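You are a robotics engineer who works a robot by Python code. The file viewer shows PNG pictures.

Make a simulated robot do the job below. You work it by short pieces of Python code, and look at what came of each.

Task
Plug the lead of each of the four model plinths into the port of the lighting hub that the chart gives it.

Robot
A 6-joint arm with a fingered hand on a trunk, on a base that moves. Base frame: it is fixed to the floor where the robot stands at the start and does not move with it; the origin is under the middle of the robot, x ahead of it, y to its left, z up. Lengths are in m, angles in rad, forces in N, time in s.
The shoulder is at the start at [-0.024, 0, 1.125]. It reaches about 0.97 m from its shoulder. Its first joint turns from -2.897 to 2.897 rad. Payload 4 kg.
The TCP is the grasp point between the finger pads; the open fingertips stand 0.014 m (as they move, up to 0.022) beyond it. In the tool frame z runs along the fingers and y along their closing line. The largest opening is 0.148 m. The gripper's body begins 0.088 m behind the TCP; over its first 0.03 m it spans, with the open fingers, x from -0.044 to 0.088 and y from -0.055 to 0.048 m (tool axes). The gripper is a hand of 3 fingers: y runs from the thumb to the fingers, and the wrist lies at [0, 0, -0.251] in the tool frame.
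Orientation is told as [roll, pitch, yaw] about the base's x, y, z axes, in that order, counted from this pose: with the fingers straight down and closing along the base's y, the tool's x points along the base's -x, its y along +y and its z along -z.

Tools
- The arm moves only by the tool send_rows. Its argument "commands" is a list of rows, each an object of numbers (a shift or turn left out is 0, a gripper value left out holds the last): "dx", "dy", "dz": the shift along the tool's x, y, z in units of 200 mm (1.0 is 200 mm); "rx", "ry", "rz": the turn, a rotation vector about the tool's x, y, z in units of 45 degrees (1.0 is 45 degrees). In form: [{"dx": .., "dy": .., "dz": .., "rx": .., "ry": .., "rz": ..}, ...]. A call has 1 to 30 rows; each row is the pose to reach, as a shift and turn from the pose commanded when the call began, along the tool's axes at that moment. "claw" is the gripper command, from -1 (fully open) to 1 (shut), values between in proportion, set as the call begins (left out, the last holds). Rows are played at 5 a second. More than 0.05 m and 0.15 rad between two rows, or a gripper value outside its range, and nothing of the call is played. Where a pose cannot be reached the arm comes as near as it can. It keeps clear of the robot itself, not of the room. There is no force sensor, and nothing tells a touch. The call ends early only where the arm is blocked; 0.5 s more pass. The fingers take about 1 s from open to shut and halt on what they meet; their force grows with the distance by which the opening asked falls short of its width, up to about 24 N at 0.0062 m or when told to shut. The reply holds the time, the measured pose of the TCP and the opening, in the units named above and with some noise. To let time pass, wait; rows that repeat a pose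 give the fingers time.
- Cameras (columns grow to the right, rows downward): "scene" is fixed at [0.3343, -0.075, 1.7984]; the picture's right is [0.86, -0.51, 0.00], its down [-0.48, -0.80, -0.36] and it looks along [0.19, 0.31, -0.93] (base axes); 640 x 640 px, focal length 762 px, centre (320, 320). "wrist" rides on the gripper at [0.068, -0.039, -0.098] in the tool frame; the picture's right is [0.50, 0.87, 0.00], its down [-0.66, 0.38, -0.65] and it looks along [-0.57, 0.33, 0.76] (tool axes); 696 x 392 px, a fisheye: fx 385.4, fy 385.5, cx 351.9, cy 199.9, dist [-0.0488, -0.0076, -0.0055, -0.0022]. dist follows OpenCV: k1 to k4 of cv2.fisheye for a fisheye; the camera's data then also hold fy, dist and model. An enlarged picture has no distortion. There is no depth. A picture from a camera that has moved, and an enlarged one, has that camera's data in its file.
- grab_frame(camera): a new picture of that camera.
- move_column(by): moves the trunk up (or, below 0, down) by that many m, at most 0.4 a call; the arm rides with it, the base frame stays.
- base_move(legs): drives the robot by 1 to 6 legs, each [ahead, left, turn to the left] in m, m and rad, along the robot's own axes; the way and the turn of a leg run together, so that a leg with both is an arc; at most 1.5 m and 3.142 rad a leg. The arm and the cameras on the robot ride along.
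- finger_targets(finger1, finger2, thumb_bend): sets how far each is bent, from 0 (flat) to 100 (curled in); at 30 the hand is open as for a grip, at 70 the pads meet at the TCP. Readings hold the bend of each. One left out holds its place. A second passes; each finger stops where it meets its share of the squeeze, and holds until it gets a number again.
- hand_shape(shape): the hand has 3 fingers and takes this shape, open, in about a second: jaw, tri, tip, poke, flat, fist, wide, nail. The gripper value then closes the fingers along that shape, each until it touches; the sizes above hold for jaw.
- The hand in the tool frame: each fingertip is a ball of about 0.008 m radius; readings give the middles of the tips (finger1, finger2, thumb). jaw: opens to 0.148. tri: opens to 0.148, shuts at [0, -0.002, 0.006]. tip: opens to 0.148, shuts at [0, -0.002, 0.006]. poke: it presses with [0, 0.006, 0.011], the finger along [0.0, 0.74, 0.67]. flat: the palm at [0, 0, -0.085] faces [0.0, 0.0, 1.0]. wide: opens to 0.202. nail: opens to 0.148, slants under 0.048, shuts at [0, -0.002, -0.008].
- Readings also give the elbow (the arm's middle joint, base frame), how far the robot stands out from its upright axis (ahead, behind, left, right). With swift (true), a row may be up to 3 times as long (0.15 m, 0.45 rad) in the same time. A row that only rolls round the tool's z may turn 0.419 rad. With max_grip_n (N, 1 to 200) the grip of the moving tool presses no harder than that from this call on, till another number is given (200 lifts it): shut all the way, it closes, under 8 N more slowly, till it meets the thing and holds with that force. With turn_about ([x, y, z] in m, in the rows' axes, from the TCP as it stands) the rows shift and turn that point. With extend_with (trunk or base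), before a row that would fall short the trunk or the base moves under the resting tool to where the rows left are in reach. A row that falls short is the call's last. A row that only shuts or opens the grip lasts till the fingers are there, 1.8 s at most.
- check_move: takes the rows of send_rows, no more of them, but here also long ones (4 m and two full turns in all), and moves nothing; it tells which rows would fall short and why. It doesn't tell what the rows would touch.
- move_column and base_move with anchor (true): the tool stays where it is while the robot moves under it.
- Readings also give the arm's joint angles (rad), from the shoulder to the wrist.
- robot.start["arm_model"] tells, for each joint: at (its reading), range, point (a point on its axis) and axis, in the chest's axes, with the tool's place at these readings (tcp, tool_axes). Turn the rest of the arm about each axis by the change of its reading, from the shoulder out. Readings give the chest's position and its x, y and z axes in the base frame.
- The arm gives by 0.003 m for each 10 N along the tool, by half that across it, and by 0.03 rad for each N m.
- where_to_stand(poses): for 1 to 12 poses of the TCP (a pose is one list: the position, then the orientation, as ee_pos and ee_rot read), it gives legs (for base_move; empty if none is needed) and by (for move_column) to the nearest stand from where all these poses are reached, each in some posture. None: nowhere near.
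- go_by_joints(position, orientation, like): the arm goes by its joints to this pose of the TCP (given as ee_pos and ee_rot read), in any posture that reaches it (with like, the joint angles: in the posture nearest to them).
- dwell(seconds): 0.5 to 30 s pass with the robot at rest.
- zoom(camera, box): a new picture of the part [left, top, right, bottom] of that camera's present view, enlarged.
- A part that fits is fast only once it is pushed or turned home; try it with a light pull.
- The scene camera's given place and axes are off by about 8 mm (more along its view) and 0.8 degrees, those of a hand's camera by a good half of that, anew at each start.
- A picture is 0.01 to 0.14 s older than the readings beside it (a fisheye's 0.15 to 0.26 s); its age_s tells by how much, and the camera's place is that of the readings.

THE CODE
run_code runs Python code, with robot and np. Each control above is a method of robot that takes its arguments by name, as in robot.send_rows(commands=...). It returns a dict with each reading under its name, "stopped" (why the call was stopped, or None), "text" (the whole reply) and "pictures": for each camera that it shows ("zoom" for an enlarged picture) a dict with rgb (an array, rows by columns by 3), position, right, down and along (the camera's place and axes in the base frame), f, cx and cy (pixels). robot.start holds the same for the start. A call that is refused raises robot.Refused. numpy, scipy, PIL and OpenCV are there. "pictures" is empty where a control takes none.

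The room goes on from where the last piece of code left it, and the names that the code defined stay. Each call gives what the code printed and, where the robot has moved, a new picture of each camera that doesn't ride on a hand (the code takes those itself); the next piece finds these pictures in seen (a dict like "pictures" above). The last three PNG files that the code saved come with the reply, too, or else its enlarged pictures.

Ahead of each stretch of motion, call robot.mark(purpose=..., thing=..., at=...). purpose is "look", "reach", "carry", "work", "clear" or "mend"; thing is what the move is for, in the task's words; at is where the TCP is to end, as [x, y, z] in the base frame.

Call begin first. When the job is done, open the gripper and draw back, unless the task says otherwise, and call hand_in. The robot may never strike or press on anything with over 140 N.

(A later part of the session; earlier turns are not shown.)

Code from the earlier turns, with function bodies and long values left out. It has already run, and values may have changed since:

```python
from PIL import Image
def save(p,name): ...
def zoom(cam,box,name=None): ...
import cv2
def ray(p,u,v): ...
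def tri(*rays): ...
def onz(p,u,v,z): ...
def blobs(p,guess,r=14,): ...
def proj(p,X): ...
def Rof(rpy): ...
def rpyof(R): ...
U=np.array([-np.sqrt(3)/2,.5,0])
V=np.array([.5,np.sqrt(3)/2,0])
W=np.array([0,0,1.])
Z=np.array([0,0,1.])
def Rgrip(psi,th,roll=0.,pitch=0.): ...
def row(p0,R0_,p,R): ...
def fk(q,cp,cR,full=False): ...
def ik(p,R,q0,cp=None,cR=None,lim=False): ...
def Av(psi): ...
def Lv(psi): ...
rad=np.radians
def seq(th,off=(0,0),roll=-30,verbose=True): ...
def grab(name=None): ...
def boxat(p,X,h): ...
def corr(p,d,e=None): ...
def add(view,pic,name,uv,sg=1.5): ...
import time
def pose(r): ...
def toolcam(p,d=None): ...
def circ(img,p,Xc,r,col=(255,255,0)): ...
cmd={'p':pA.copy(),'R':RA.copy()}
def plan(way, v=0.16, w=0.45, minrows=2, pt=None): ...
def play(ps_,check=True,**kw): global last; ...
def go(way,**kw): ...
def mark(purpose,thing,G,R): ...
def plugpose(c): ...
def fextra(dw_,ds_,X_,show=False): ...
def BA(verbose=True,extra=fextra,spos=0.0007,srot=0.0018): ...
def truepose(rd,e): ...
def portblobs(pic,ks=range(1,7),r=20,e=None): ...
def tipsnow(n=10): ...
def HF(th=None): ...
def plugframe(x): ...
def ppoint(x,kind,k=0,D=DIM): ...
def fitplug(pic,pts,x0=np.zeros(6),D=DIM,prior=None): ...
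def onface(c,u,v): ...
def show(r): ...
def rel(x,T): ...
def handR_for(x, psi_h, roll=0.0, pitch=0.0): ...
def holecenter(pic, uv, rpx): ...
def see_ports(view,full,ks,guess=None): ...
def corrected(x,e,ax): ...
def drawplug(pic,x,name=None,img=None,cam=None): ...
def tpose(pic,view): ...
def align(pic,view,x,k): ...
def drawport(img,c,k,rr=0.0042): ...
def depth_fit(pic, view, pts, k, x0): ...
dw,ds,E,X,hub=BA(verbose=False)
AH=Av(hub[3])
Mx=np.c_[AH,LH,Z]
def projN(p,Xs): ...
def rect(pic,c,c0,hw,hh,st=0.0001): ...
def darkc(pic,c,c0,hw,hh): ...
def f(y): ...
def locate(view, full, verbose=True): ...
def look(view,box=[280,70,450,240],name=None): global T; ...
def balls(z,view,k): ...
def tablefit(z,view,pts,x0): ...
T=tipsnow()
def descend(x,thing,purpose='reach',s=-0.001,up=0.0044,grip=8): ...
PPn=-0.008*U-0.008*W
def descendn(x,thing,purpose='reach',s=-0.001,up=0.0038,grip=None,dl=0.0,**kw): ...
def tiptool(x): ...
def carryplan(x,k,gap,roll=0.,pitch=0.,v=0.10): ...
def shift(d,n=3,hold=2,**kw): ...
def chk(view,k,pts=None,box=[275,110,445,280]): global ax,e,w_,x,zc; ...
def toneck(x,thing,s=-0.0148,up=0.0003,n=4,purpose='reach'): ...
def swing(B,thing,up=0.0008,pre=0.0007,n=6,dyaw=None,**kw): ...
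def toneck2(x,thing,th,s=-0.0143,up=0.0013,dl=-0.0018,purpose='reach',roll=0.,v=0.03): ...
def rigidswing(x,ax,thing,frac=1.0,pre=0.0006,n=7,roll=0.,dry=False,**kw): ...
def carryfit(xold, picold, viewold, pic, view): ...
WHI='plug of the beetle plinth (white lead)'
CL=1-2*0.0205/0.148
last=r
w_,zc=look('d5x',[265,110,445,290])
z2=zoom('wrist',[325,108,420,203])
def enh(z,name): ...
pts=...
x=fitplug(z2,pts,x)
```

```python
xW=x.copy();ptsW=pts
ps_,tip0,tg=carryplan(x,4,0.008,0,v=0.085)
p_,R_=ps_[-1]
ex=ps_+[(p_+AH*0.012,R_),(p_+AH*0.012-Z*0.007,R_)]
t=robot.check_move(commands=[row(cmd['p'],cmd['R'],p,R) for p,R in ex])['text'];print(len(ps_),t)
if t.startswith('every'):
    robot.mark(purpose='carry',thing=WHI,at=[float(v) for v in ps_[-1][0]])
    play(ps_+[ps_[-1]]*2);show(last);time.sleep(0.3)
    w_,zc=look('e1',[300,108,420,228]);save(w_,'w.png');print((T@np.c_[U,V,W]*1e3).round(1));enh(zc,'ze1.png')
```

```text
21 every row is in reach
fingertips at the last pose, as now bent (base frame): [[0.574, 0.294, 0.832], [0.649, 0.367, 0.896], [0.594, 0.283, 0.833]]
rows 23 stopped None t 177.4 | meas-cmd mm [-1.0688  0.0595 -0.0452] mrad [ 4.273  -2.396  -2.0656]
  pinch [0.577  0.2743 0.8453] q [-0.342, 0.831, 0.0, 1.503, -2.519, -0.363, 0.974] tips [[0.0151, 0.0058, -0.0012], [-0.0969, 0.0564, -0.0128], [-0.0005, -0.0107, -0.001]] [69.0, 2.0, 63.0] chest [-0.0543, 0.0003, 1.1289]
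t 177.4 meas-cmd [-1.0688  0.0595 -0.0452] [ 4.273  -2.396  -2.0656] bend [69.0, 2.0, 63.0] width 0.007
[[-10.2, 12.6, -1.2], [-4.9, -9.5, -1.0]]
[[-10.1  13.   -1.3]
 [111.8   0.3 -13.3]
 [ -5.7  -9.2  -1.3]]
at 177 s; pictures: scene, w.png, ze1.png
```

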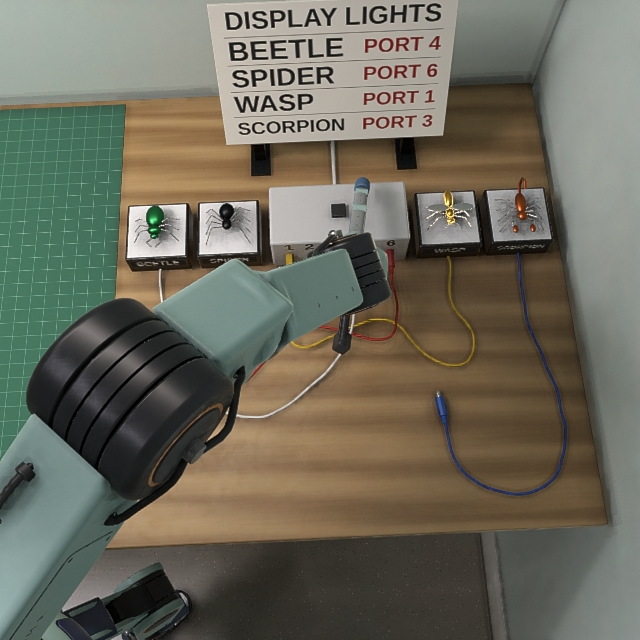

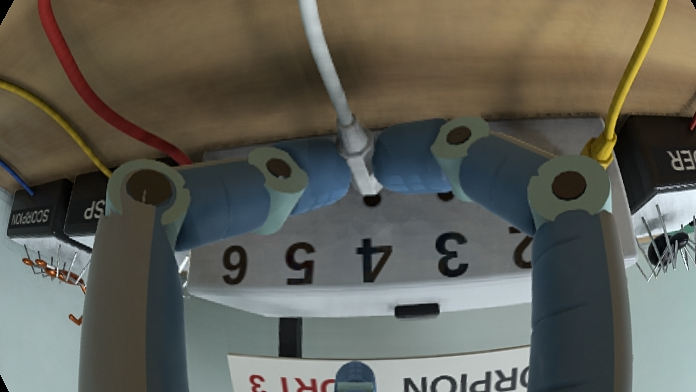

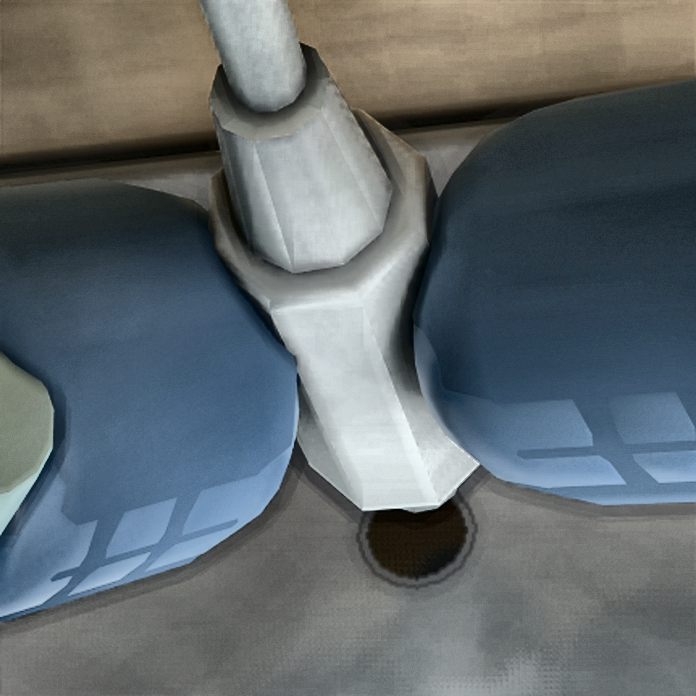

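```python
locate('e1',w_)
pts=[('b',0,(361,306)),('b',-1,(271,309)),('b',1,(428,246)),('b',-2,(215,247)),('b',2,(425,161)),('f',0,(438,506)),('f',-1,(363,510)),('f',-2,(309,465)),('f',1,(483,458))]
x=fitplug(zc,pts,x);rel(x,T)
img=drawplug(zc,x);drawport(img,corr(zc,dw,E['e1']),4);Image.fromarray(img).save('o.png')
e,ax=align(zc,'e1',x,4);balls(zc,'e1',4)
```

```text
locate e1 [-0.05 -0.55  0.4   0.58  0.81 -0.6 ] [('d3', np.float64(1.01)), ('d4', np.float64(1.0)), ('d5', np.float64(1.0)), ('d6', np.float64(1.0))] res [-0.1  0.   0.3  0.3 -0.1  0.1 -0.2 -0.6]
pos mm [  5.956    1.4661 -12.5915] ypr deg [11.3022 -3.058  18.8075] rms 3.33 sd [0.5177 0.036  0.3229] [0.1366 0.219  0.3619]
tip in plug frame [-3.3 12.3  5.5] 13.5
tip in plug frame [ -3.7 -10.2   7. ] 12.4
axis below pinch line mm 6.32
e1 pin tip rel port (in,left,up) mm [-5.67  1.22 -0.61] axis yaw,pitch deg [1.  1.3] axis at face [ 0.    1.32 -0.47]
true-cmd [0.11 1.21 0.23] balls rel port [[-35.0, 13.0, 4.1], [-35.1, -9.5, 5.8]] mid [-35.05   1.77   4.96]
at 177 s; pictures: o.png
```

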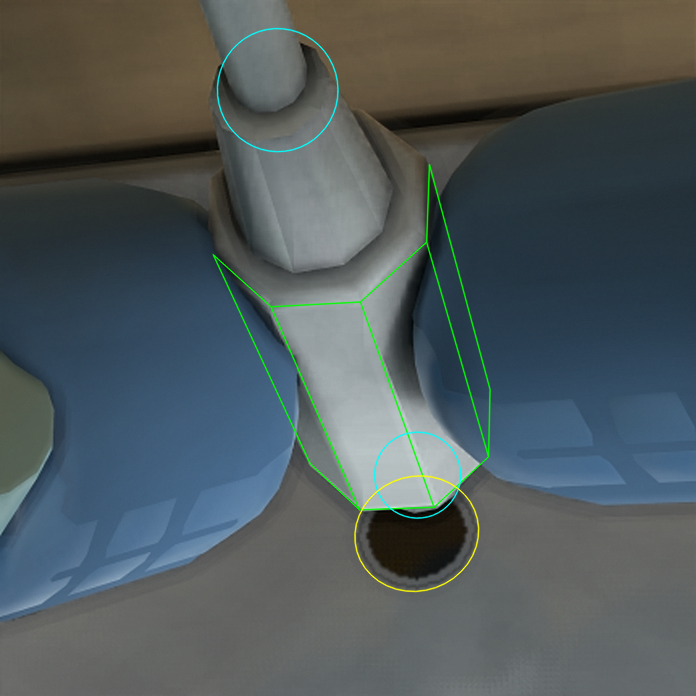

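```python
def pinchprior(dm=0.0123,sd=0.00004):
    def pr(x):
        o,R=plugframe(x);return [(np.mean([np.hypot(*((t-o)@R)[1:]) for t in (T[0],T[2])])-dm)/sd]
    return pr
x=fitplug(zc,pts,x,prior=pinchprior(0.0123,0.00001));rel(x,T)
img=drawplug(zc,x);drawport(img,corr(zc,dw,E['e1']),4);Image.fromarray(img).save('o.png')
e,ax=align(zc,'e1',x,4)
c=corr(zc,dw,E['e1']);ray=(X['p4']-c['position'])@Mx;print(ray/ray[0])
```

```text
pos mm [  3.5225   1.3997 -11.0642] ypr deg [11.1614 -3.8211 18.778 ] rms 3.65 sd [0.0845 0.0323 0.041 ] [0.1302 0.1441 0.3511]
tip in plug frame [-0.9 11.9  4.1] 12.6
tip in plug frame [ -1.3 -10.6   5.6] 12.0
axis below pinch line mm 4.88
e1 pin tip rel port (in,left,up) mm [-8.18  1.53  0.39] axis yaw,pitch deg [0.9 0.6] axis at face [0.   1.65 0.47]
[ 1.     -0.1236 -0.4187]
at 177 s; pictures: o.png
```

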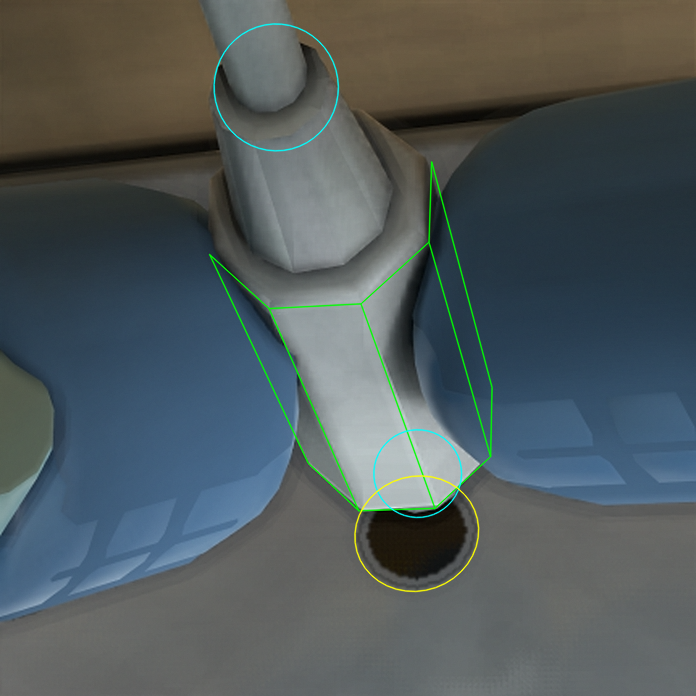

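```python
robot.mark(purpose='carry',thing=WHI,at=[float(v) for v in cmd['p']+Mx@np.array([6,-1.2,0.9])*1e-3])
shift([6.0,-1.2,0.9])
chk('e2',4,box=[300,108,420,228])
```

```text
rows 5 stopped None t 178.6 | meas-cmd mm [-0.0385  1.0197 -0.1452] mrad [ 4.273  -2.396  -2.0656]
  pinch [0.5819 0.28   0.8461] q [-0.347, 0.841, 0.0, 1.475, -2.548, -0.374, 1.011] tips [[0.0151, 0.0058, -0.0012], [-0.0969, 0.0564, -0.0128], [-0.0005, -0.0107, -0.001]] [69.0, 2.0, 63.0] chest [-0.0543, 0.0003, 1.1289]
t 178.6 meas-cmd [-0.0385  1.0197 -0.1452] [ 4.273  -2.396  -2.0656] bend [69.0, 2.0, 63.0] width 0.007
[[-10.2, 12.6, -1.2], [-4.9, -9.5, -1.0]]
e2 pin tip rel port (in,left,up) mm [-1.79 -0.06  1.24] axis yaw,pitch deg [1.  0.5] axis at face [ 0.   -0.03  1.25]
true-cmd [0.51 0.78 0.2 ] balls rel port [[-28.6, 11.5, 4.9], [-28.6, -11.1, 6.6]] mid [-28.61   0.18   5.79]
at 179 s; pictures: scene, ze2.png, o.png
```

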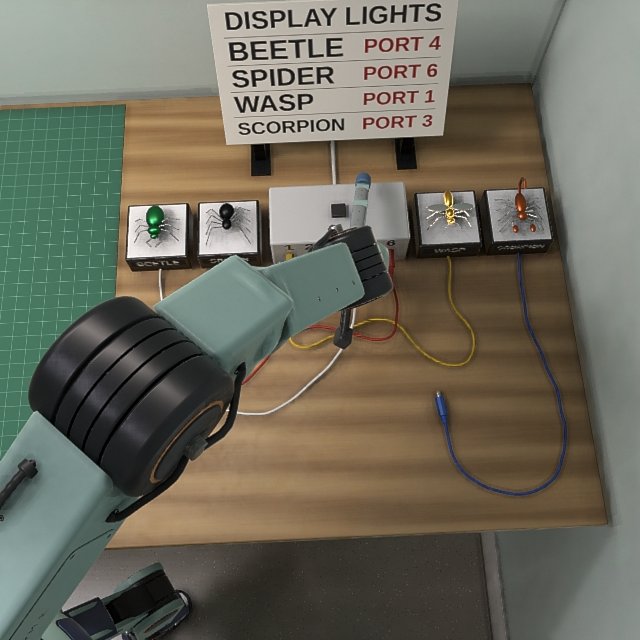

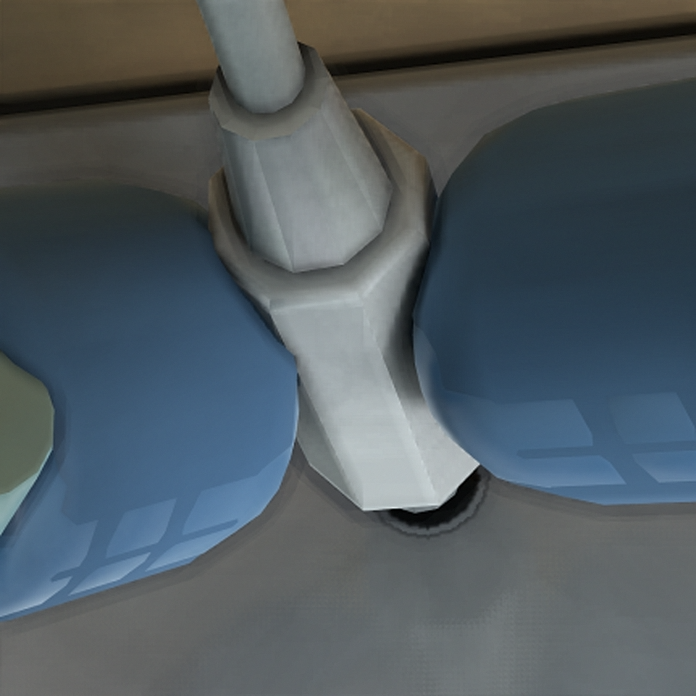

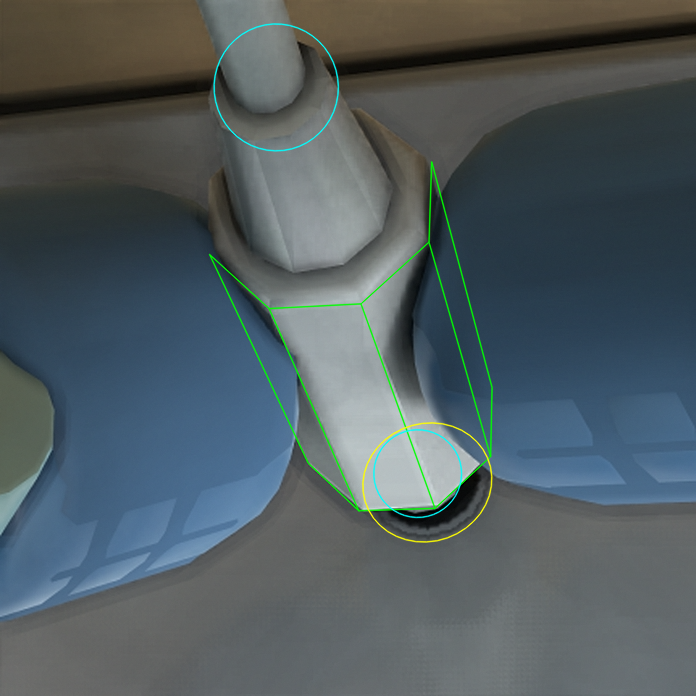

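```python
robot.mark(purpose='work',thing=WHI,at=[float(v) for v in cmd['p']+Mx@np.array([3.5,0.3,-1.2])*1e-3])
shift([3.5,0.3,-1.2],n=4)
chk('e3',4,box=[300,108,420,228]);print((T@np.c_[U,V,W]*1e3).round(1))
```

```text
rows 6 stopped None t 179.9 | meas-cmd mm [-0.1123 -0.4134  1.3548] mrad [ 4.273  -2.396  -2.0656]
  pinch [0.5832 0.2818 0.8464] q [-0.351, 0.846, 0.0, 1.464, -2.555, -0.375, 1.019] tips [[0.0134, 0.0035, -0.002], [-0.0969, 0.0564, -0.0128], [0.0002, -0.0086, -0.0026]] [71.0, 2.0, 64.0] chest [-0.0543, 0.0003, 1.1289]
t 179.9 meas-cmd [-0.1123 -0.4134  1.3548] [ 4.273  -2.396  -2.0656] bend [71.0, 2.0, 64.0] width 0.0027
[[-9.9, 9.7, -2.0], [-4.5, -7.3, -2.6]]
e3 pin tip rel port (in,left,up) mm [ 0.78 -0.12  0.08] axis yaw,pitch deg [0.9 0.5] axis at face [ 0.   -0.13  0.07]
true-cmd [-0.42  0.46  0.25] balls rel port [[-26.9, 7.9, 4.8], [-25.8, -9.4, 7.7]] mid [-26.33  -0.75   6.24]
[[ -9.9   9.4  -2.3]
 [111.9   0.2 -13.2]
 [ -4.7  -7.4  -3.2]]
at 180 s; pictures: scene, ze3.png, o.png
```

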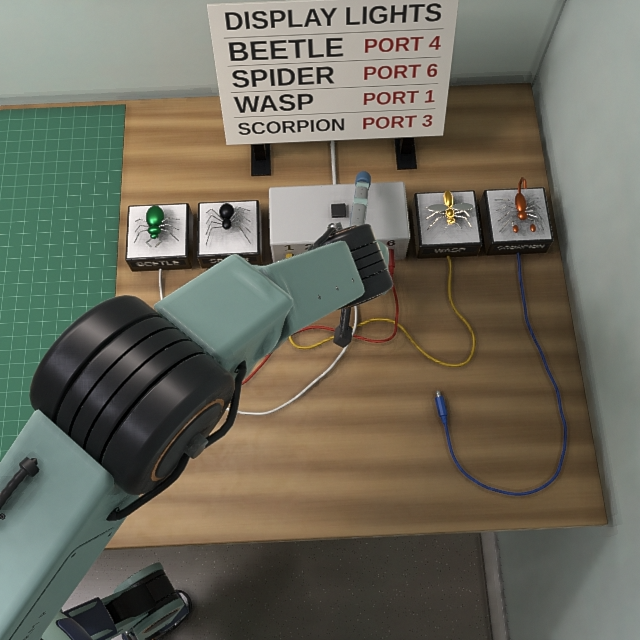

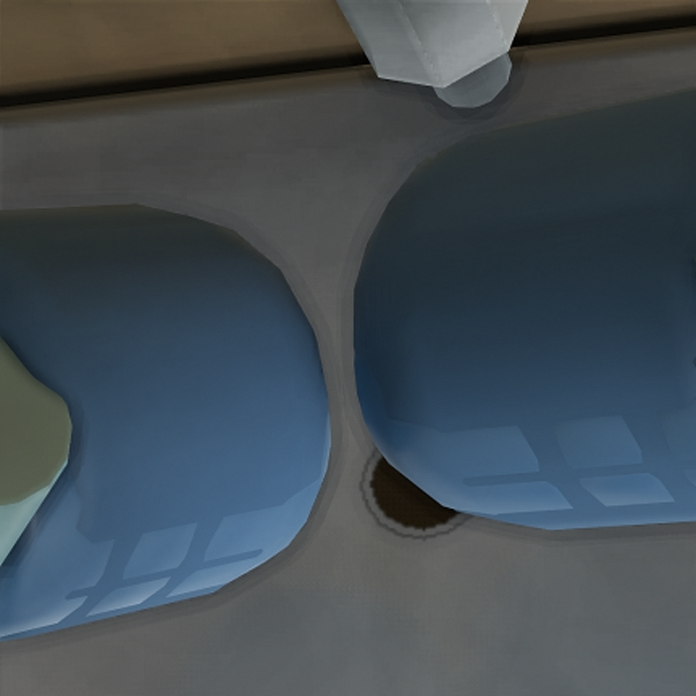

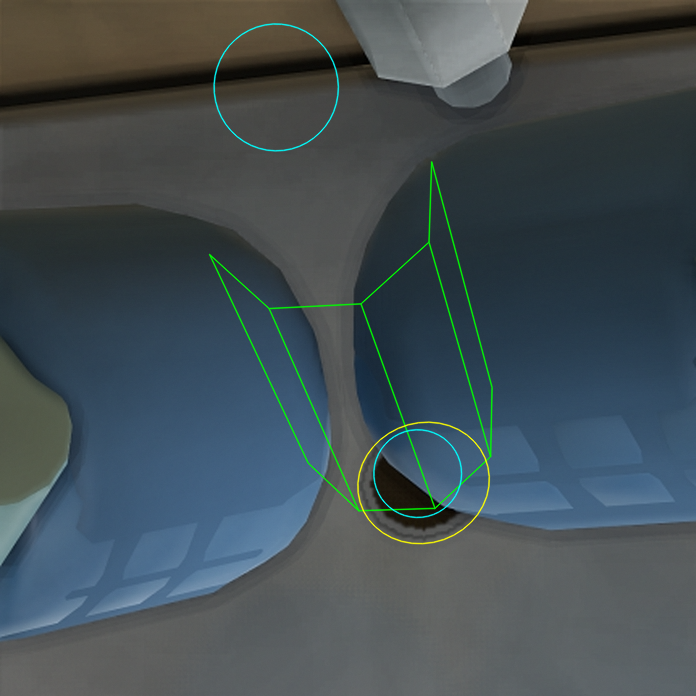

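```python
save(w_,'w.png')
w_,zc=look('e4',[290,15,450,175]);enh(zc,'ze4.png')
s=zoom('scene',[260,220,420,380],'s.png')
```

```text
at 180 s; pictures: scene, w.png, ze4.png, s.png
```

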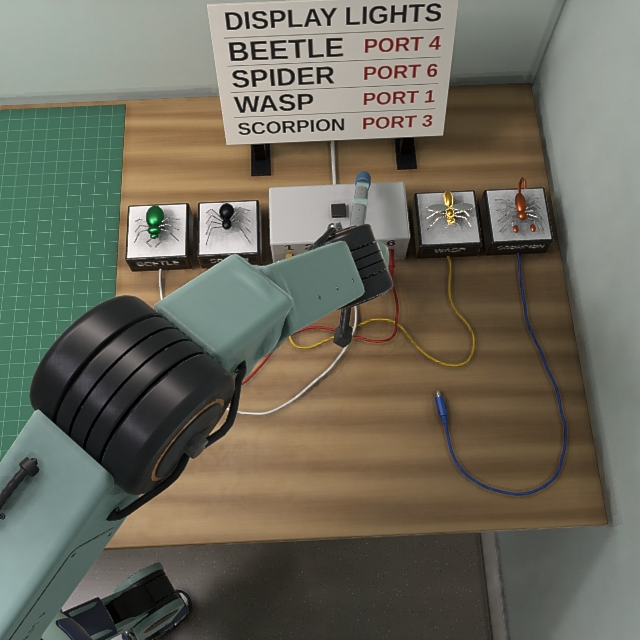

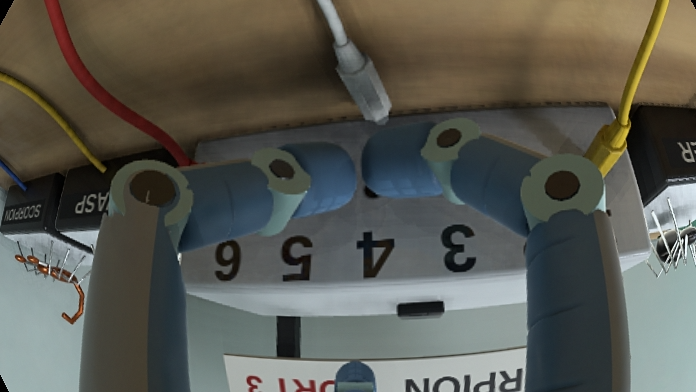

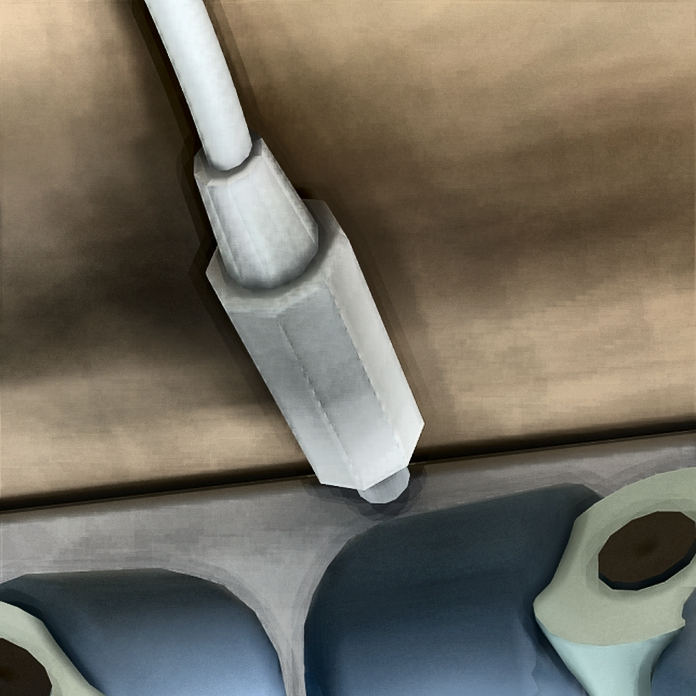

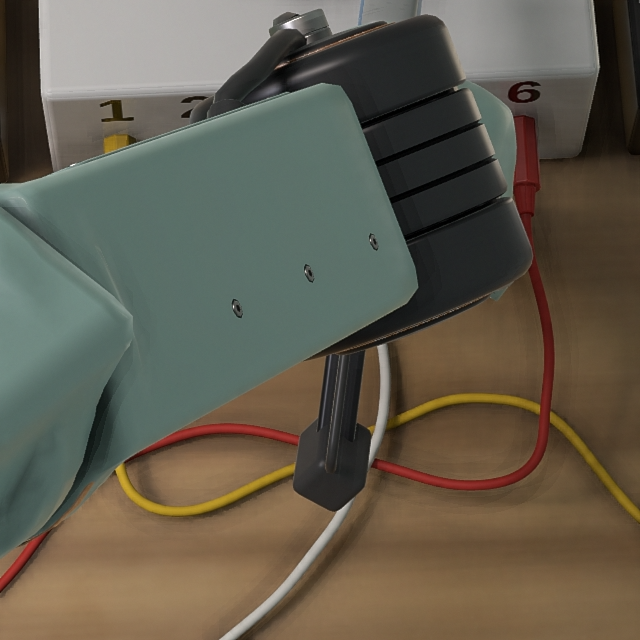

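```python
pts=[('b',0,(279,317)),('b',1,(325,281)),('b',-1,(226,311)),('b',2,(346,230)),('b',-2,(206,273)),('f',0,(364,488)),('f',-1,(322,484)),('f',1,(407,465)),('f',2,(424,424))]
x=tablefit(zc,'e4',pts,np.array([0.01,0,-0.045,0.35,0.07,0.0]));drawplug(zc,x,'o.png')
p,R=tpose(zc,'e4');o,Rp=plugframe(x);print('G rel port4',(p+R@o-X['p4'])@Mx*1e3,'tip',(p+R@(o+Rp[:,0]*0.0257)-X['p4'])@Mx*1e3,'hub',hub)
def unproj(c,uv):
    if c.get('model')=='fisheye':
        K=np.array([[c['f'],0,c['cx']],[0,c['fy'],c['cy']],[0,0,1]]);q=cv2.fisheye.undistortPoints(np.array([[uv]],float),K,np.array(c['dist'],float))[0,0]
    else: q=(np.array(uv)-[c['cx'],c['cy']])/c['f']
    d=c['right']*q[0]+c['down']*q[1]+c['along'];return d/np.linalg.norm(d)
tc=toolcam(w_)
def joint(uv,f,off=0.009):
    rd={'t':np.array([0,-1.,0]),'f':np.array([.866,.5,0])}[f];n=np.cross(W,rd);n*=np.sign(n@tc['position']);d=unproj(tc,uv)
    q=tc['position']+d*(off-n@tc['position'])/(n@d)-n*off;return q
for nm,uv,f in [('f dist open',(478,141),'f'),('f mid open',(598,185),'f'),('t dist open',(235,140),'t'),('t mid open',(116,182),'t'),('t dist drift',(252,160),'t'),('t dist shut',(277,166),'t'),('t mid shut',(146,186),'t'),('f dist shut',(459,133),'f'),('f mid shut',(570,186),'f'),('t dist std',(281,158),'t'),('t mid std',(166,189),'t')]:
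    q=joint(uv,f);print(nm,(q@np.c_[U,V,W]*1e3).round(1),'height over PPn at 22,33:',[round(float((q-PPn)@HF(rad(a))[:,2]*1e3),1) for a in (22,28,33,40)],'dist',round(np.linalg.norm(q-tc['position'])*1e3))
```

```text
pos mm [ -2.1645   1.9957 -37.5187] ypr deg [18.9993 -4.1471  0.6366] rms 1.76 sd [0.5001 0.0552 0.4777] [0.2211 0.2209 0.6104]
world [0.5812 0.284  0.8078] 70.76343651630707 true-cmd [-0.6001 -0.1535  0.2482]
G rel port4 [-28.4009   1.0691 -26.9381] tip [ -2.9955   4.9489 -26.8901] hub [0.5212 0.3479 0.8347 1.0835 0.028 ]
f dist open [-19.5  33.8 -15.5] height over PPn at 22,33: [2.7, 1.2, 0.0, -1.6] dist 100
f mid open [-28.9  50.  -43.7] height over PPn at 22,33: [25.2, 21.7, 18.5, 13.9] dist 83
t dist open [-19.6 -33.9 -15.1] height over PPn at 22,33: [2.3, 0.9, -0.3, -2.0] dist 100
t mid open [-29.  -50.2 -42.8] height over PPn at 22,33: [24.4, 20.9, 17.7, 13.2] dist 83
t dist drift [-16.7 -29.  -19.7] height over PPn at 22,33: [7.6, 6.3, 5.1, 3.4] dist 97
t dist shut [-13.6 -23.6 -18. ] height over PPn at 22,33: [7.2, 6.2, 5.3, 4.1] dist 98
t mid shut [-26.  -45.1 -40.5] height over PPn at 22,33: [23.4, 20.2, 17.4, 13.3] dist 83
f dist shut [-17.7  30.6  -9.1] height over PPn at 22,33: [-2.6, -3.6, -4.4, -5.4] dist 105
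f mid shut [-26.2  45.5 -40.8] height over PPn at 22,33: [23.6, 20.4, 17.6, 13.4] dist 84
t dist std [-13.4 -23.2 -14.3] height over PPn at 22,33: [3.9, 3.1, 2.4, 1.4] dist 101
t mid std [-24.  -41.6 -39.1] height over PPn at 22,33: [22.8, 19.9, 17.3, 13.5] dist 84
at 180 s; pictures: o.png
```

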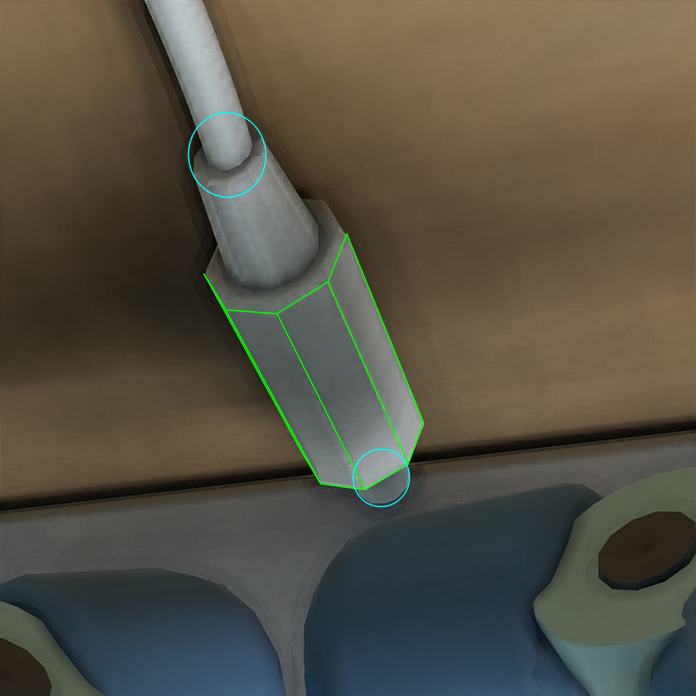

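```python
p,R=tpose(zc,'e4');o,Rp=plugframe(x);Gw=p+R@o;a=R@Rp[:,0];psw=np.arctan2(a[1],a[0])
# the fit reads 1.2 mm high: slide it down the line of sight onto the table
c=corr(zc,dw,E['e4']);ry=Gw-c['position'];Gw=Gw+ry*(0.8066-Gw[2])/ry[2];print(Gw,(Gw-X['p4'])@Mx*1e3,np.degrees(psw))
TH2=rad(33);Rw_=Rgrip(psw-rad(2),TH2,0)
hi=np.r_[(Gw-Av(psw)*0.010)[:2],0.870]
ps_=plan([(hi,Rw_)],v=0.05,w=0.25,pt=PPn)
dn=(Gw+Z*0.003-Rw_@PPn,Rw_)
print(len(ps_),robot.check_move(commands=[row(cmd['p'],cmd['R'],p_,R_) for p_,R_ in ps_+[dn]])['text'])
robot.mark(purpose='mend',thing=WHI,at=[float(v) for v in ps_[-1][0]])
play(ps_,max_grip_n=21);show(last)
play([ps_[-1]],claw=CL);show(last);print(last['fingertips'])
```

```text
[0.582  0.2851 0.8066] [-27.0279   0.8731 -28.1184] 70.76343651630707
9 every row is in reach
fingertips at the last pose, as now bent (base frame): [[0.574, 0.29, 0.804], [0.617, 0.376, 0.879], [0.591, 0.288, 0.807]]
rows 9 stopped None t 182.0 | meas-cmd mm [-0.5081  1.3825  1.5523] mrad [-2.0989  0.0071 -2.1678]
  pinch [0.5782 0.2771 0.8716] q [-0.278, 0.812, 0.0, 1.489, -2.231, -0.534, 0.405] tips [[0.0134, 0.0035, -0.002], [-0.0969, 0.0564, -0.0128], [0.0002, -0.0086, -0.0026]] [71.0, 2.0, 64.0] chest [-0.0544, 0.0003, 1.1289]
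t 182.0 meas-cmd [-0.5081  1.3825  1.5523] [-2.0989  0.0071 -2.1678] bend [71.0, 2.0, 64.0] width 0.0027
[[-9.9, 9.7, -2.0], [-4.5, -7.3, -2.6]]
rows 1 stopped None t 182.7 | meas-cmd mm [-0.5081  1.4825  1.2523] mrad [-3.0539  2.9855 -2.6954]
  pinch [0.5782 0.2772 0.8713] q [-0.278, 0.812, 0.0, 1.489, -2.231, -0.534, 0.405] tips [[0.0156, 0.0088, -0.0082], [-0.0583, 0.0334, 0.0063], [-0.0007, -0.0281, -0.0081]] [70.0, 38.0, 47.0] chest [-0.0544, 0.0003, 1.1289]
t 182.7 meas-cmd [-0.5081  1.4825  1.2523] [-3.0539  2.9855 -2.6954] bend [70.0, 38.0, 47.0] width 0.0639
[[-9.1, 15.4, -8.2], [-13.4, -24.7, -8.1]]
[[0.0156, 0.0088, -0.0082], [-0.0583, 0.0334, 0.0063], [-0.0007, -0.0281, -0.0081]]
at 183 s; pictures: scene
```

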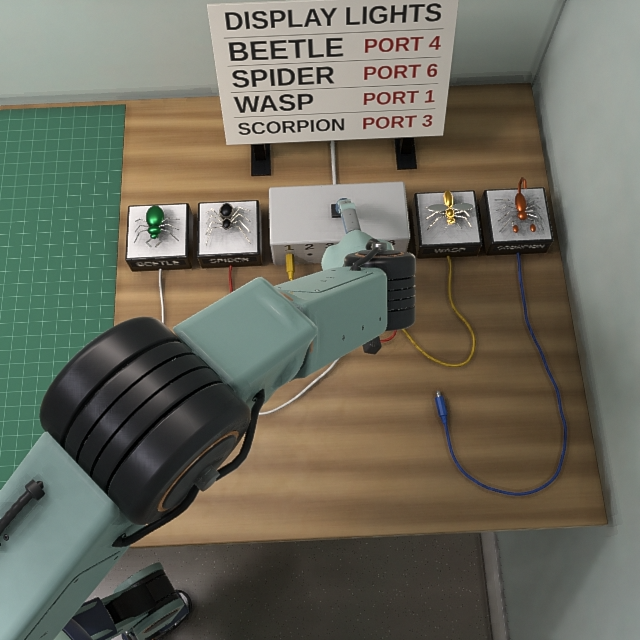

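```python
r=robot.dwell(seconds=1.9);show(r);print(r['fingertips'])
```

```text
t 186.2 meas-cmd [-0.5081  1.4825  1.2523] [-3.0539  2.9855 -2.6954] bend [70.0, 70.0, 58.0] width 0.0204
[[-9.1, 15.4, -8.2], [-9.7, -15.8, -8.9]]
[[0.0156, 0.0088, -0.0082], [-0.0147, 0.0084, -0.008], [0.0005, -0.0185, -0.0089]]
at 186 s; pictures: scene
```

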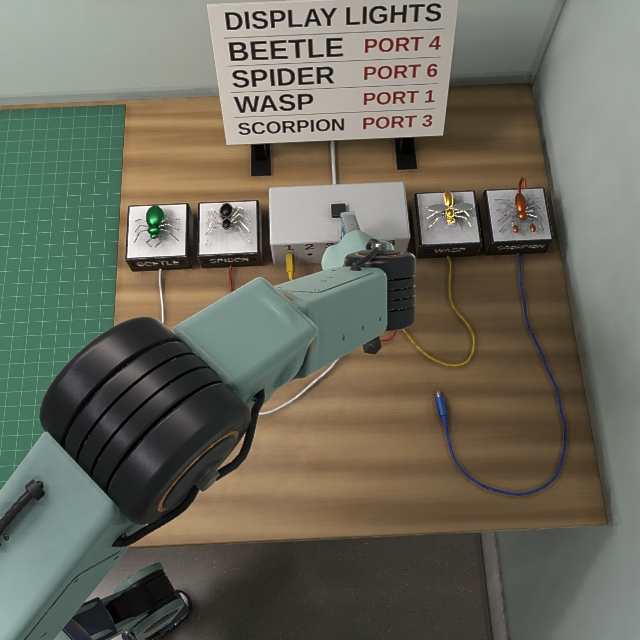

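```python
r=robot.finger_targets(finger2=0);last=r;show(r)
hov=Gw+Z*0.020-Av(psw)*0.002
p0=cmd['p'].copy();p1=hov-Rw_@PPn;n=13
robot.mark(purpose='mend',thing=WHI,at=[float(v) for v in p1])
play([(p0+(p1-p0)*(1-np.cos(np.pi*(i+1)/n))/2,Rw_) for i in range(n)]+[(p1,Rw_)]);show(last);time.sleep(0.3)
w_,zc=look('e5',[280,105,440,265]);save(w_,'w.png');enh(zc,'ze5.png');print((T@np.c_[U,V,W]*1e3).round(1))
p,R=tpose(zc,'e5');print([p+R@t for t in T])
```

```text
t 187.4 meas-cmd [-0.5081  1.4825  1.2523] [-3.0539  2.9855 -2.6954] bend [70.0, 45.0, 58.0] width 0.0166
[[-9.1, 15.4, -8.2], [-8.3, -17.2, -8.3]]
rows 14 stopped None t 190.4 | meas-cmd mm [ 0.3561 -0.0709  1.9523] mrad [-3.0539  2.9855 -2.6954]
  pinch [0.5817 0.2832 0.8286] q [-0.286, 0.908, 0.0, 1.44, -2.166, -0.503, 0.339] tips [[0.0156, 0.0088, -0.0082], [-0.0966, 0.0551, -0.013], [-0.0005, -0.0176, -0.0078]] [70.0, 3.0, 54.0] chest [-0.0544, 0.0003, 1.1289]
t 190.4 meas-cmd [ 0.3561 -0.0709  1.9523] [-3.0539  2.9855 -2.6954] bend [70.0, 3.0, 54.0] width 0.0164
[[-9.1, 15.4, -8.2], [-8.4, -15.5, -7.8]]
[[ -8.5  15.6  -8.2]
 [110.6  -0.1 -13.2]
 [ -9.1 -15.3  -8.2]]
[array([0.5663, 0.2894, 0.8278]), array([0.6161, 0.3743, 0.8969]), array([0.5949, 0.2777, 0.8276])]
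at 190 s; pictures: scene, w.png, ze5.png
```

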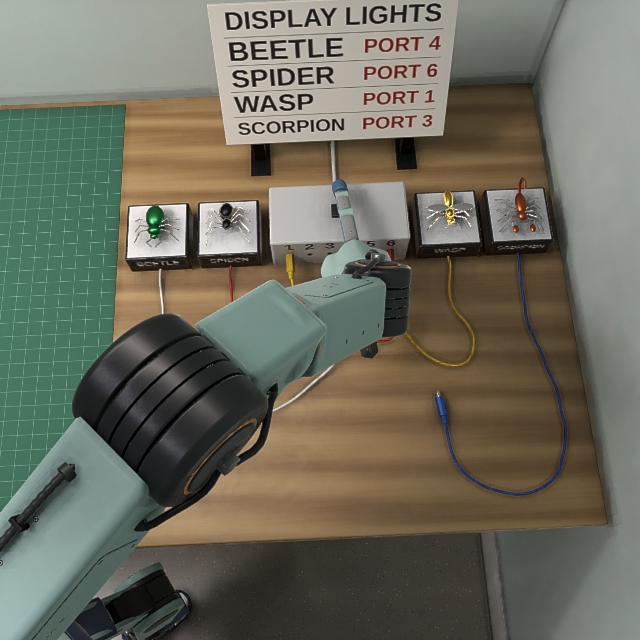

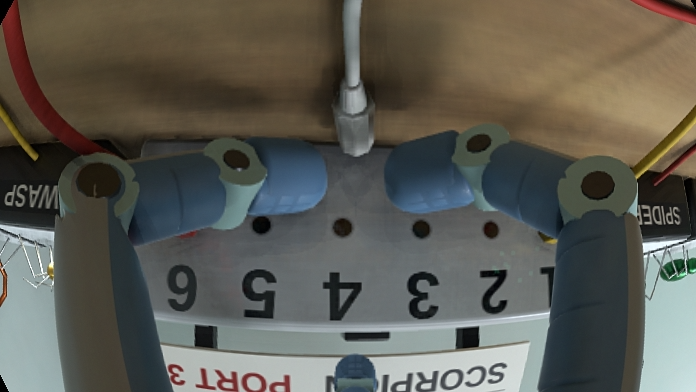

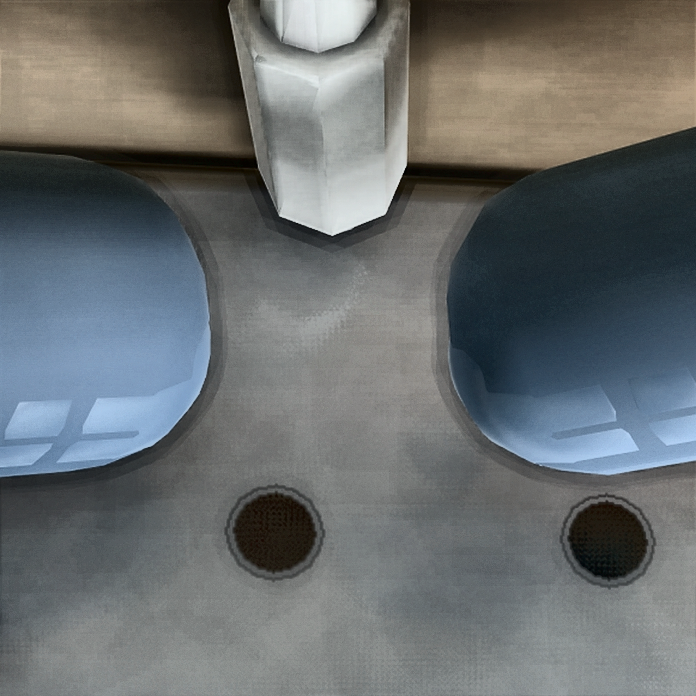

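```python
z2=zoom('wrist',[300,62,410,172]);z2.update({k:w_[k] for k in ('position','right','down','along')});enh(z2,'o.png')
z3=zoom('wrist',[290,280,400,390],'z3.png');z3.update({k:w_[k] for k in ('position','right','down','along')})
```

```text
at 190 s; pictures: o.png, z3.png
```

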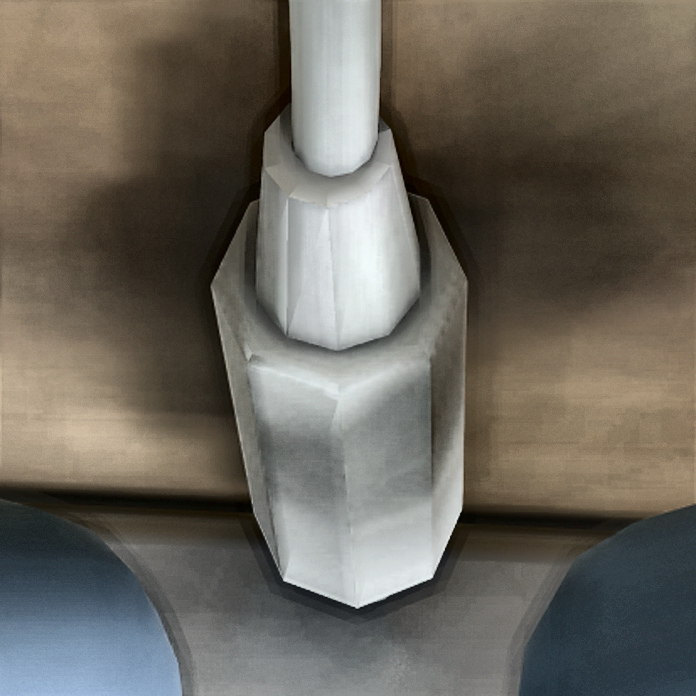

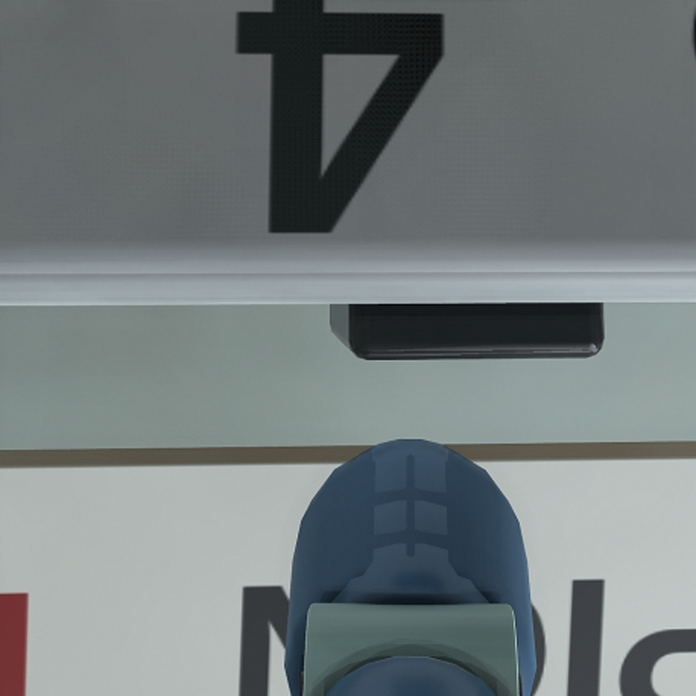

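```python
c=corr(z3,dw,E['e5']);print('cam',(c['position']-X['p4'])@Mx*1e3)
def onplane(c,uv,depth):
    d=unproj(c,uv);t=((X['p4']+AH*depth-c['position'])@AH)/(d@AH);return c['position']+d*t
for nm,uv,dp in [('top front',(300,270),0.002),('top rear',(300,303),0.076),('button top L',(360,359),0.03),('button top R',(598,356),0.03),('f2 bottom',(410,439),0.068)]:
    q=onplane(c,uv,dp);print(nm,q,((q-X['p4'])@Mx*1e3).round(1))
pts=[('b',0,(338,397)),('b',-1,(249,363)),('b',1,(431,361)),('b',-2,(211,284)),('b',2,(467,281)),('f',0,(357,607)),('f',-1,(284,580)),('f',1,(434,578)),('f',2,(462,512))]
p,R=tpose(z2,'e5')
def tprior(x):
    o,Rp=plugframe(x);return [(R@Rp[:,0])[2]/0.002,((p+R@o)[2]-0.8066)/0.0001]
x=fitplug(z2,pts,np.array([0,0,-0.02,0,-0.19,0]),prior=tprior);drawplug(z2,x,'o.png')
o,Rp=plugframe(x);a=R@Rp[:,0];print(p+R@o,np.degrees(np.arctan2(a[1],a[0])));rel(x,T)
```

```text
cam [-128.9635  -10.9636   26.984 ]
top front [0.5982 0.3094 0.8686] [ 2.  -2.1 33.9]
top rear [0.6284 0.3772 0.8755] [76.   3.  40.8]
button top L [0.6056 0.3372 0.8763] [30.   4.3 41.6]
button top R [0.59   0.3455 0.8762] [30.  22.1 41.5]
f2 bottom [0.6162 0.3746 0.8866] [68.  12.6 51.8]
pos mm [ -2.6366  -0.3796 -21.0786] ypr deg [  2.4557 -10.6843  -1.1429] rms 1.21 sd [0.2186 0.0305 0.1668] [0.1254 0.1138 0.3267]
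[0.582  0.2854 0.8068] 71.09728299165818
tip in plug frame [-1.2 15.9 21.2] 26.5
tip in plug frame [ -2.9 -14.9  20.7] 25.5
axis below pinch line mm 20.95
at 190 s; pictures: o.png
```

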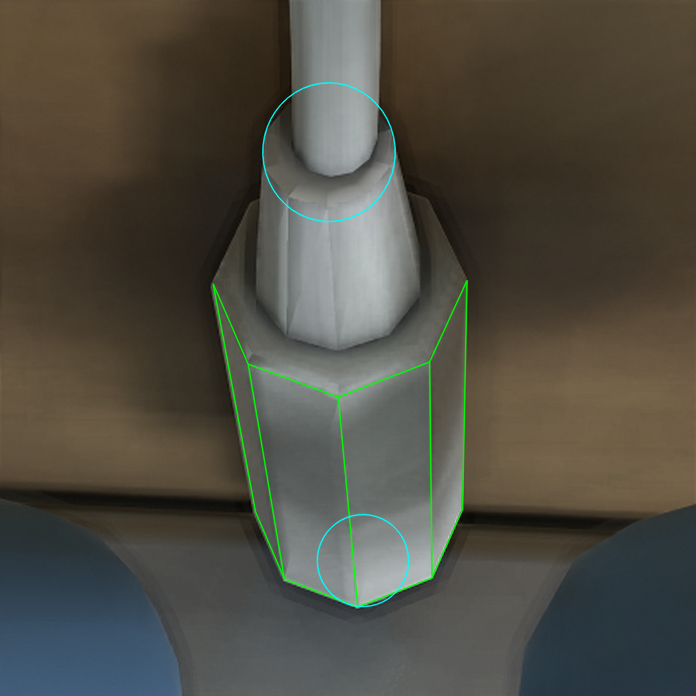

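```python
a=cmd['R']@Rp[:,0];ps=np.arctan2(a[1],a[0]);Rn=Rgrip(ps,rad(35.5),rad(1))
tg=cmd['p']+cmd['R']@(o-Rp[:,0]*0.001)+Z*0.0036
robot.mark(purpose='mend',thing=WHI,at=[float(v) for v in tg-Rn@PPn])
ps_=plan([(tg+Z*0.008,Rn),(tg,Rn)],v=0.018,w=0.15,pt=PPn,minrows=3);play(ps_+[ps_[-1]]*2,max_grip_n=8);show(last);time.sleep(0.3)
w_,zc=look('e6',[295,115,415,235]);save(w_,'w.png');enh(zc,'ze6.png');print((T@np.c_[U,V,W]*1e3).round(1))
p,R=tpose(zc,'e6');print([p+R@t for t in T],(p-cmd['p'])*1e3)
z3=zoom('wrist',[290,280,400,390],'z3.png')
```

```text
rows 9 stopped None t 192.3 | meas-cmd mm [-0.6554 -0.3807  1.2668] mrad [-1.534  -3.7838 -3.2053]
  pinch [0.5812 0.2831 0.8103] q [-0.264, 0.956, 0.0, 1.415, -2.059, -0.55, 0.188] tips [[0.0156, 0.0088, -0.0082], [-0.0955, 0.0548, -0.0131], [-0.0005, -0.0176, -0.0078]] [70.0, 4.0, 54.0] chest [-0.0545, 0.0003, 1.1289]
t 192.3 meas-cmd [-0.6554 -0.3807  1.2668] [-1.534  -3.7838 -3.2053] bend [70.0, 4.0, 54.0] width 0.0164
[[-9.1, 15.4, -8.2], [-8.4, -15.5, -7.8]]
[[ -8.5  15.7  -8.1]
 [110.6  -0.  -12.2]
 [ -9.  -15.3  -8.2]]
[array([0.566 , 0.2887, 0.8103]), array([0.612 , 0.3728, 0.8829]), array([0.5952, 0.2783, 0.8097])] [-0.9263  0.5768  1.3754]
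at 192 s; pictures: scene, w.png, ze6.png, z3.png
```

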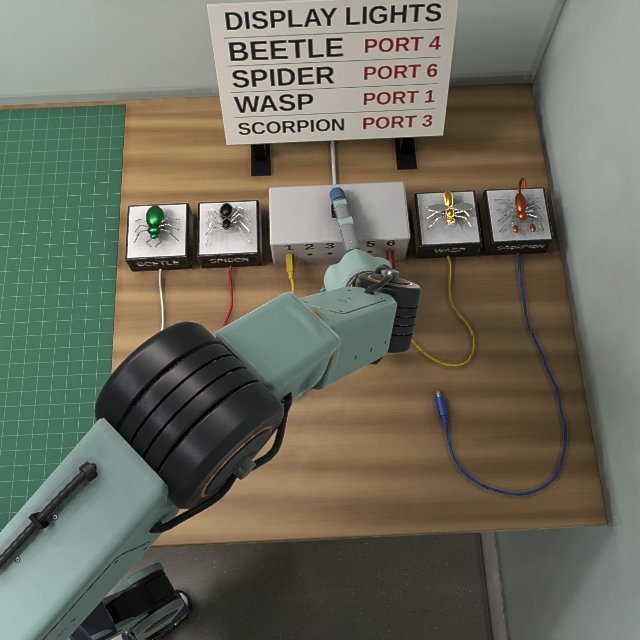

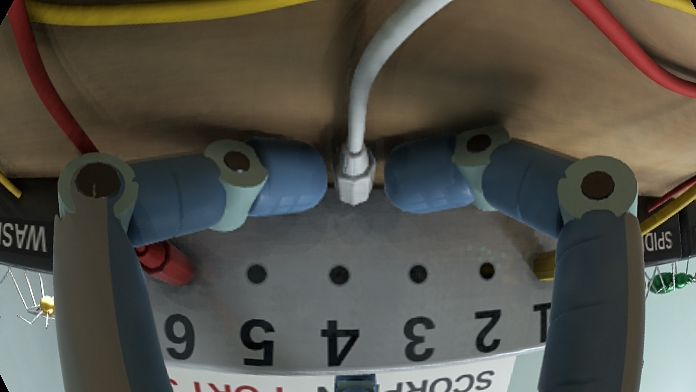

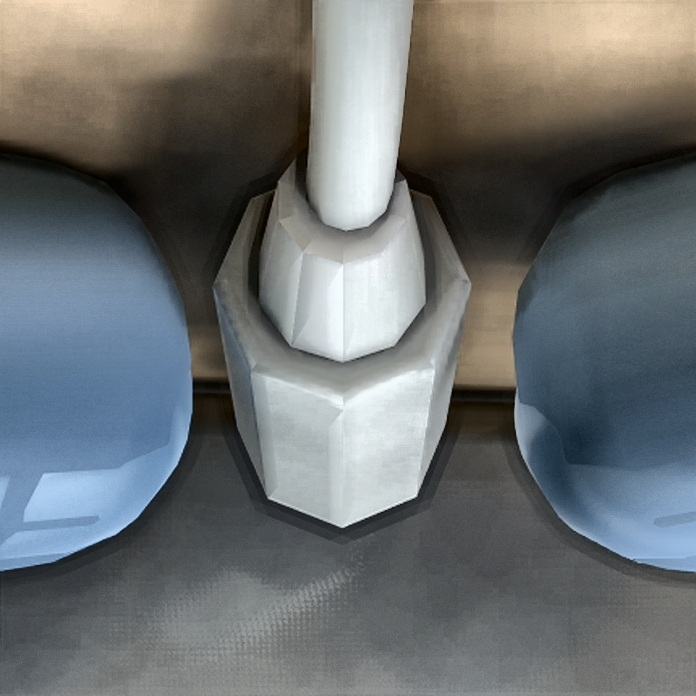

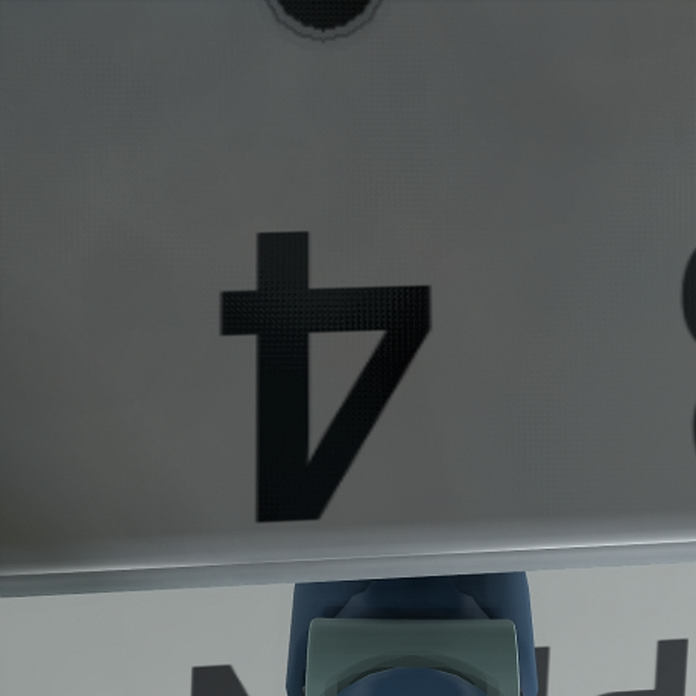

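```python
r=robot.finger_targets(finger1=82,thumb_bend=82);last=r;show(r);time.sleep(0.3)
w_,zc=look('e7',[295,115,415,235]);enh(zc,'ze7.png');print((T@np.c_[U,V,W]*1e3).round(1))
p,R=tpose(zc,'e7');print([p+R@t for t in T],(p-cmd['p'])*1e3)
```

```text
t 193.6 meas-cmd [-0.6554 -1.3807  3.9668] [ 0.4623 -3.5944 -2.216 ] bend [71.0, 4.0, 62.0] width 0.0075
[[-6.4, 12.5, -3.6], [-5.7, -9.7, -2.1]]
[[ -6.4  13.2  -4.2]
 [110.6  -0.  -12.2]
 [ -5.4  -9.3  -2.2]]
[array([0.5701, 0.2898, 0.8106]), array([0.6127, 0.3708, 0.8852]), array([0.5921, 0.2843, 0.8093])] [-0.3511 -1.3568  3.6355]
at 194 s; pictures: scene, ze7.png
```

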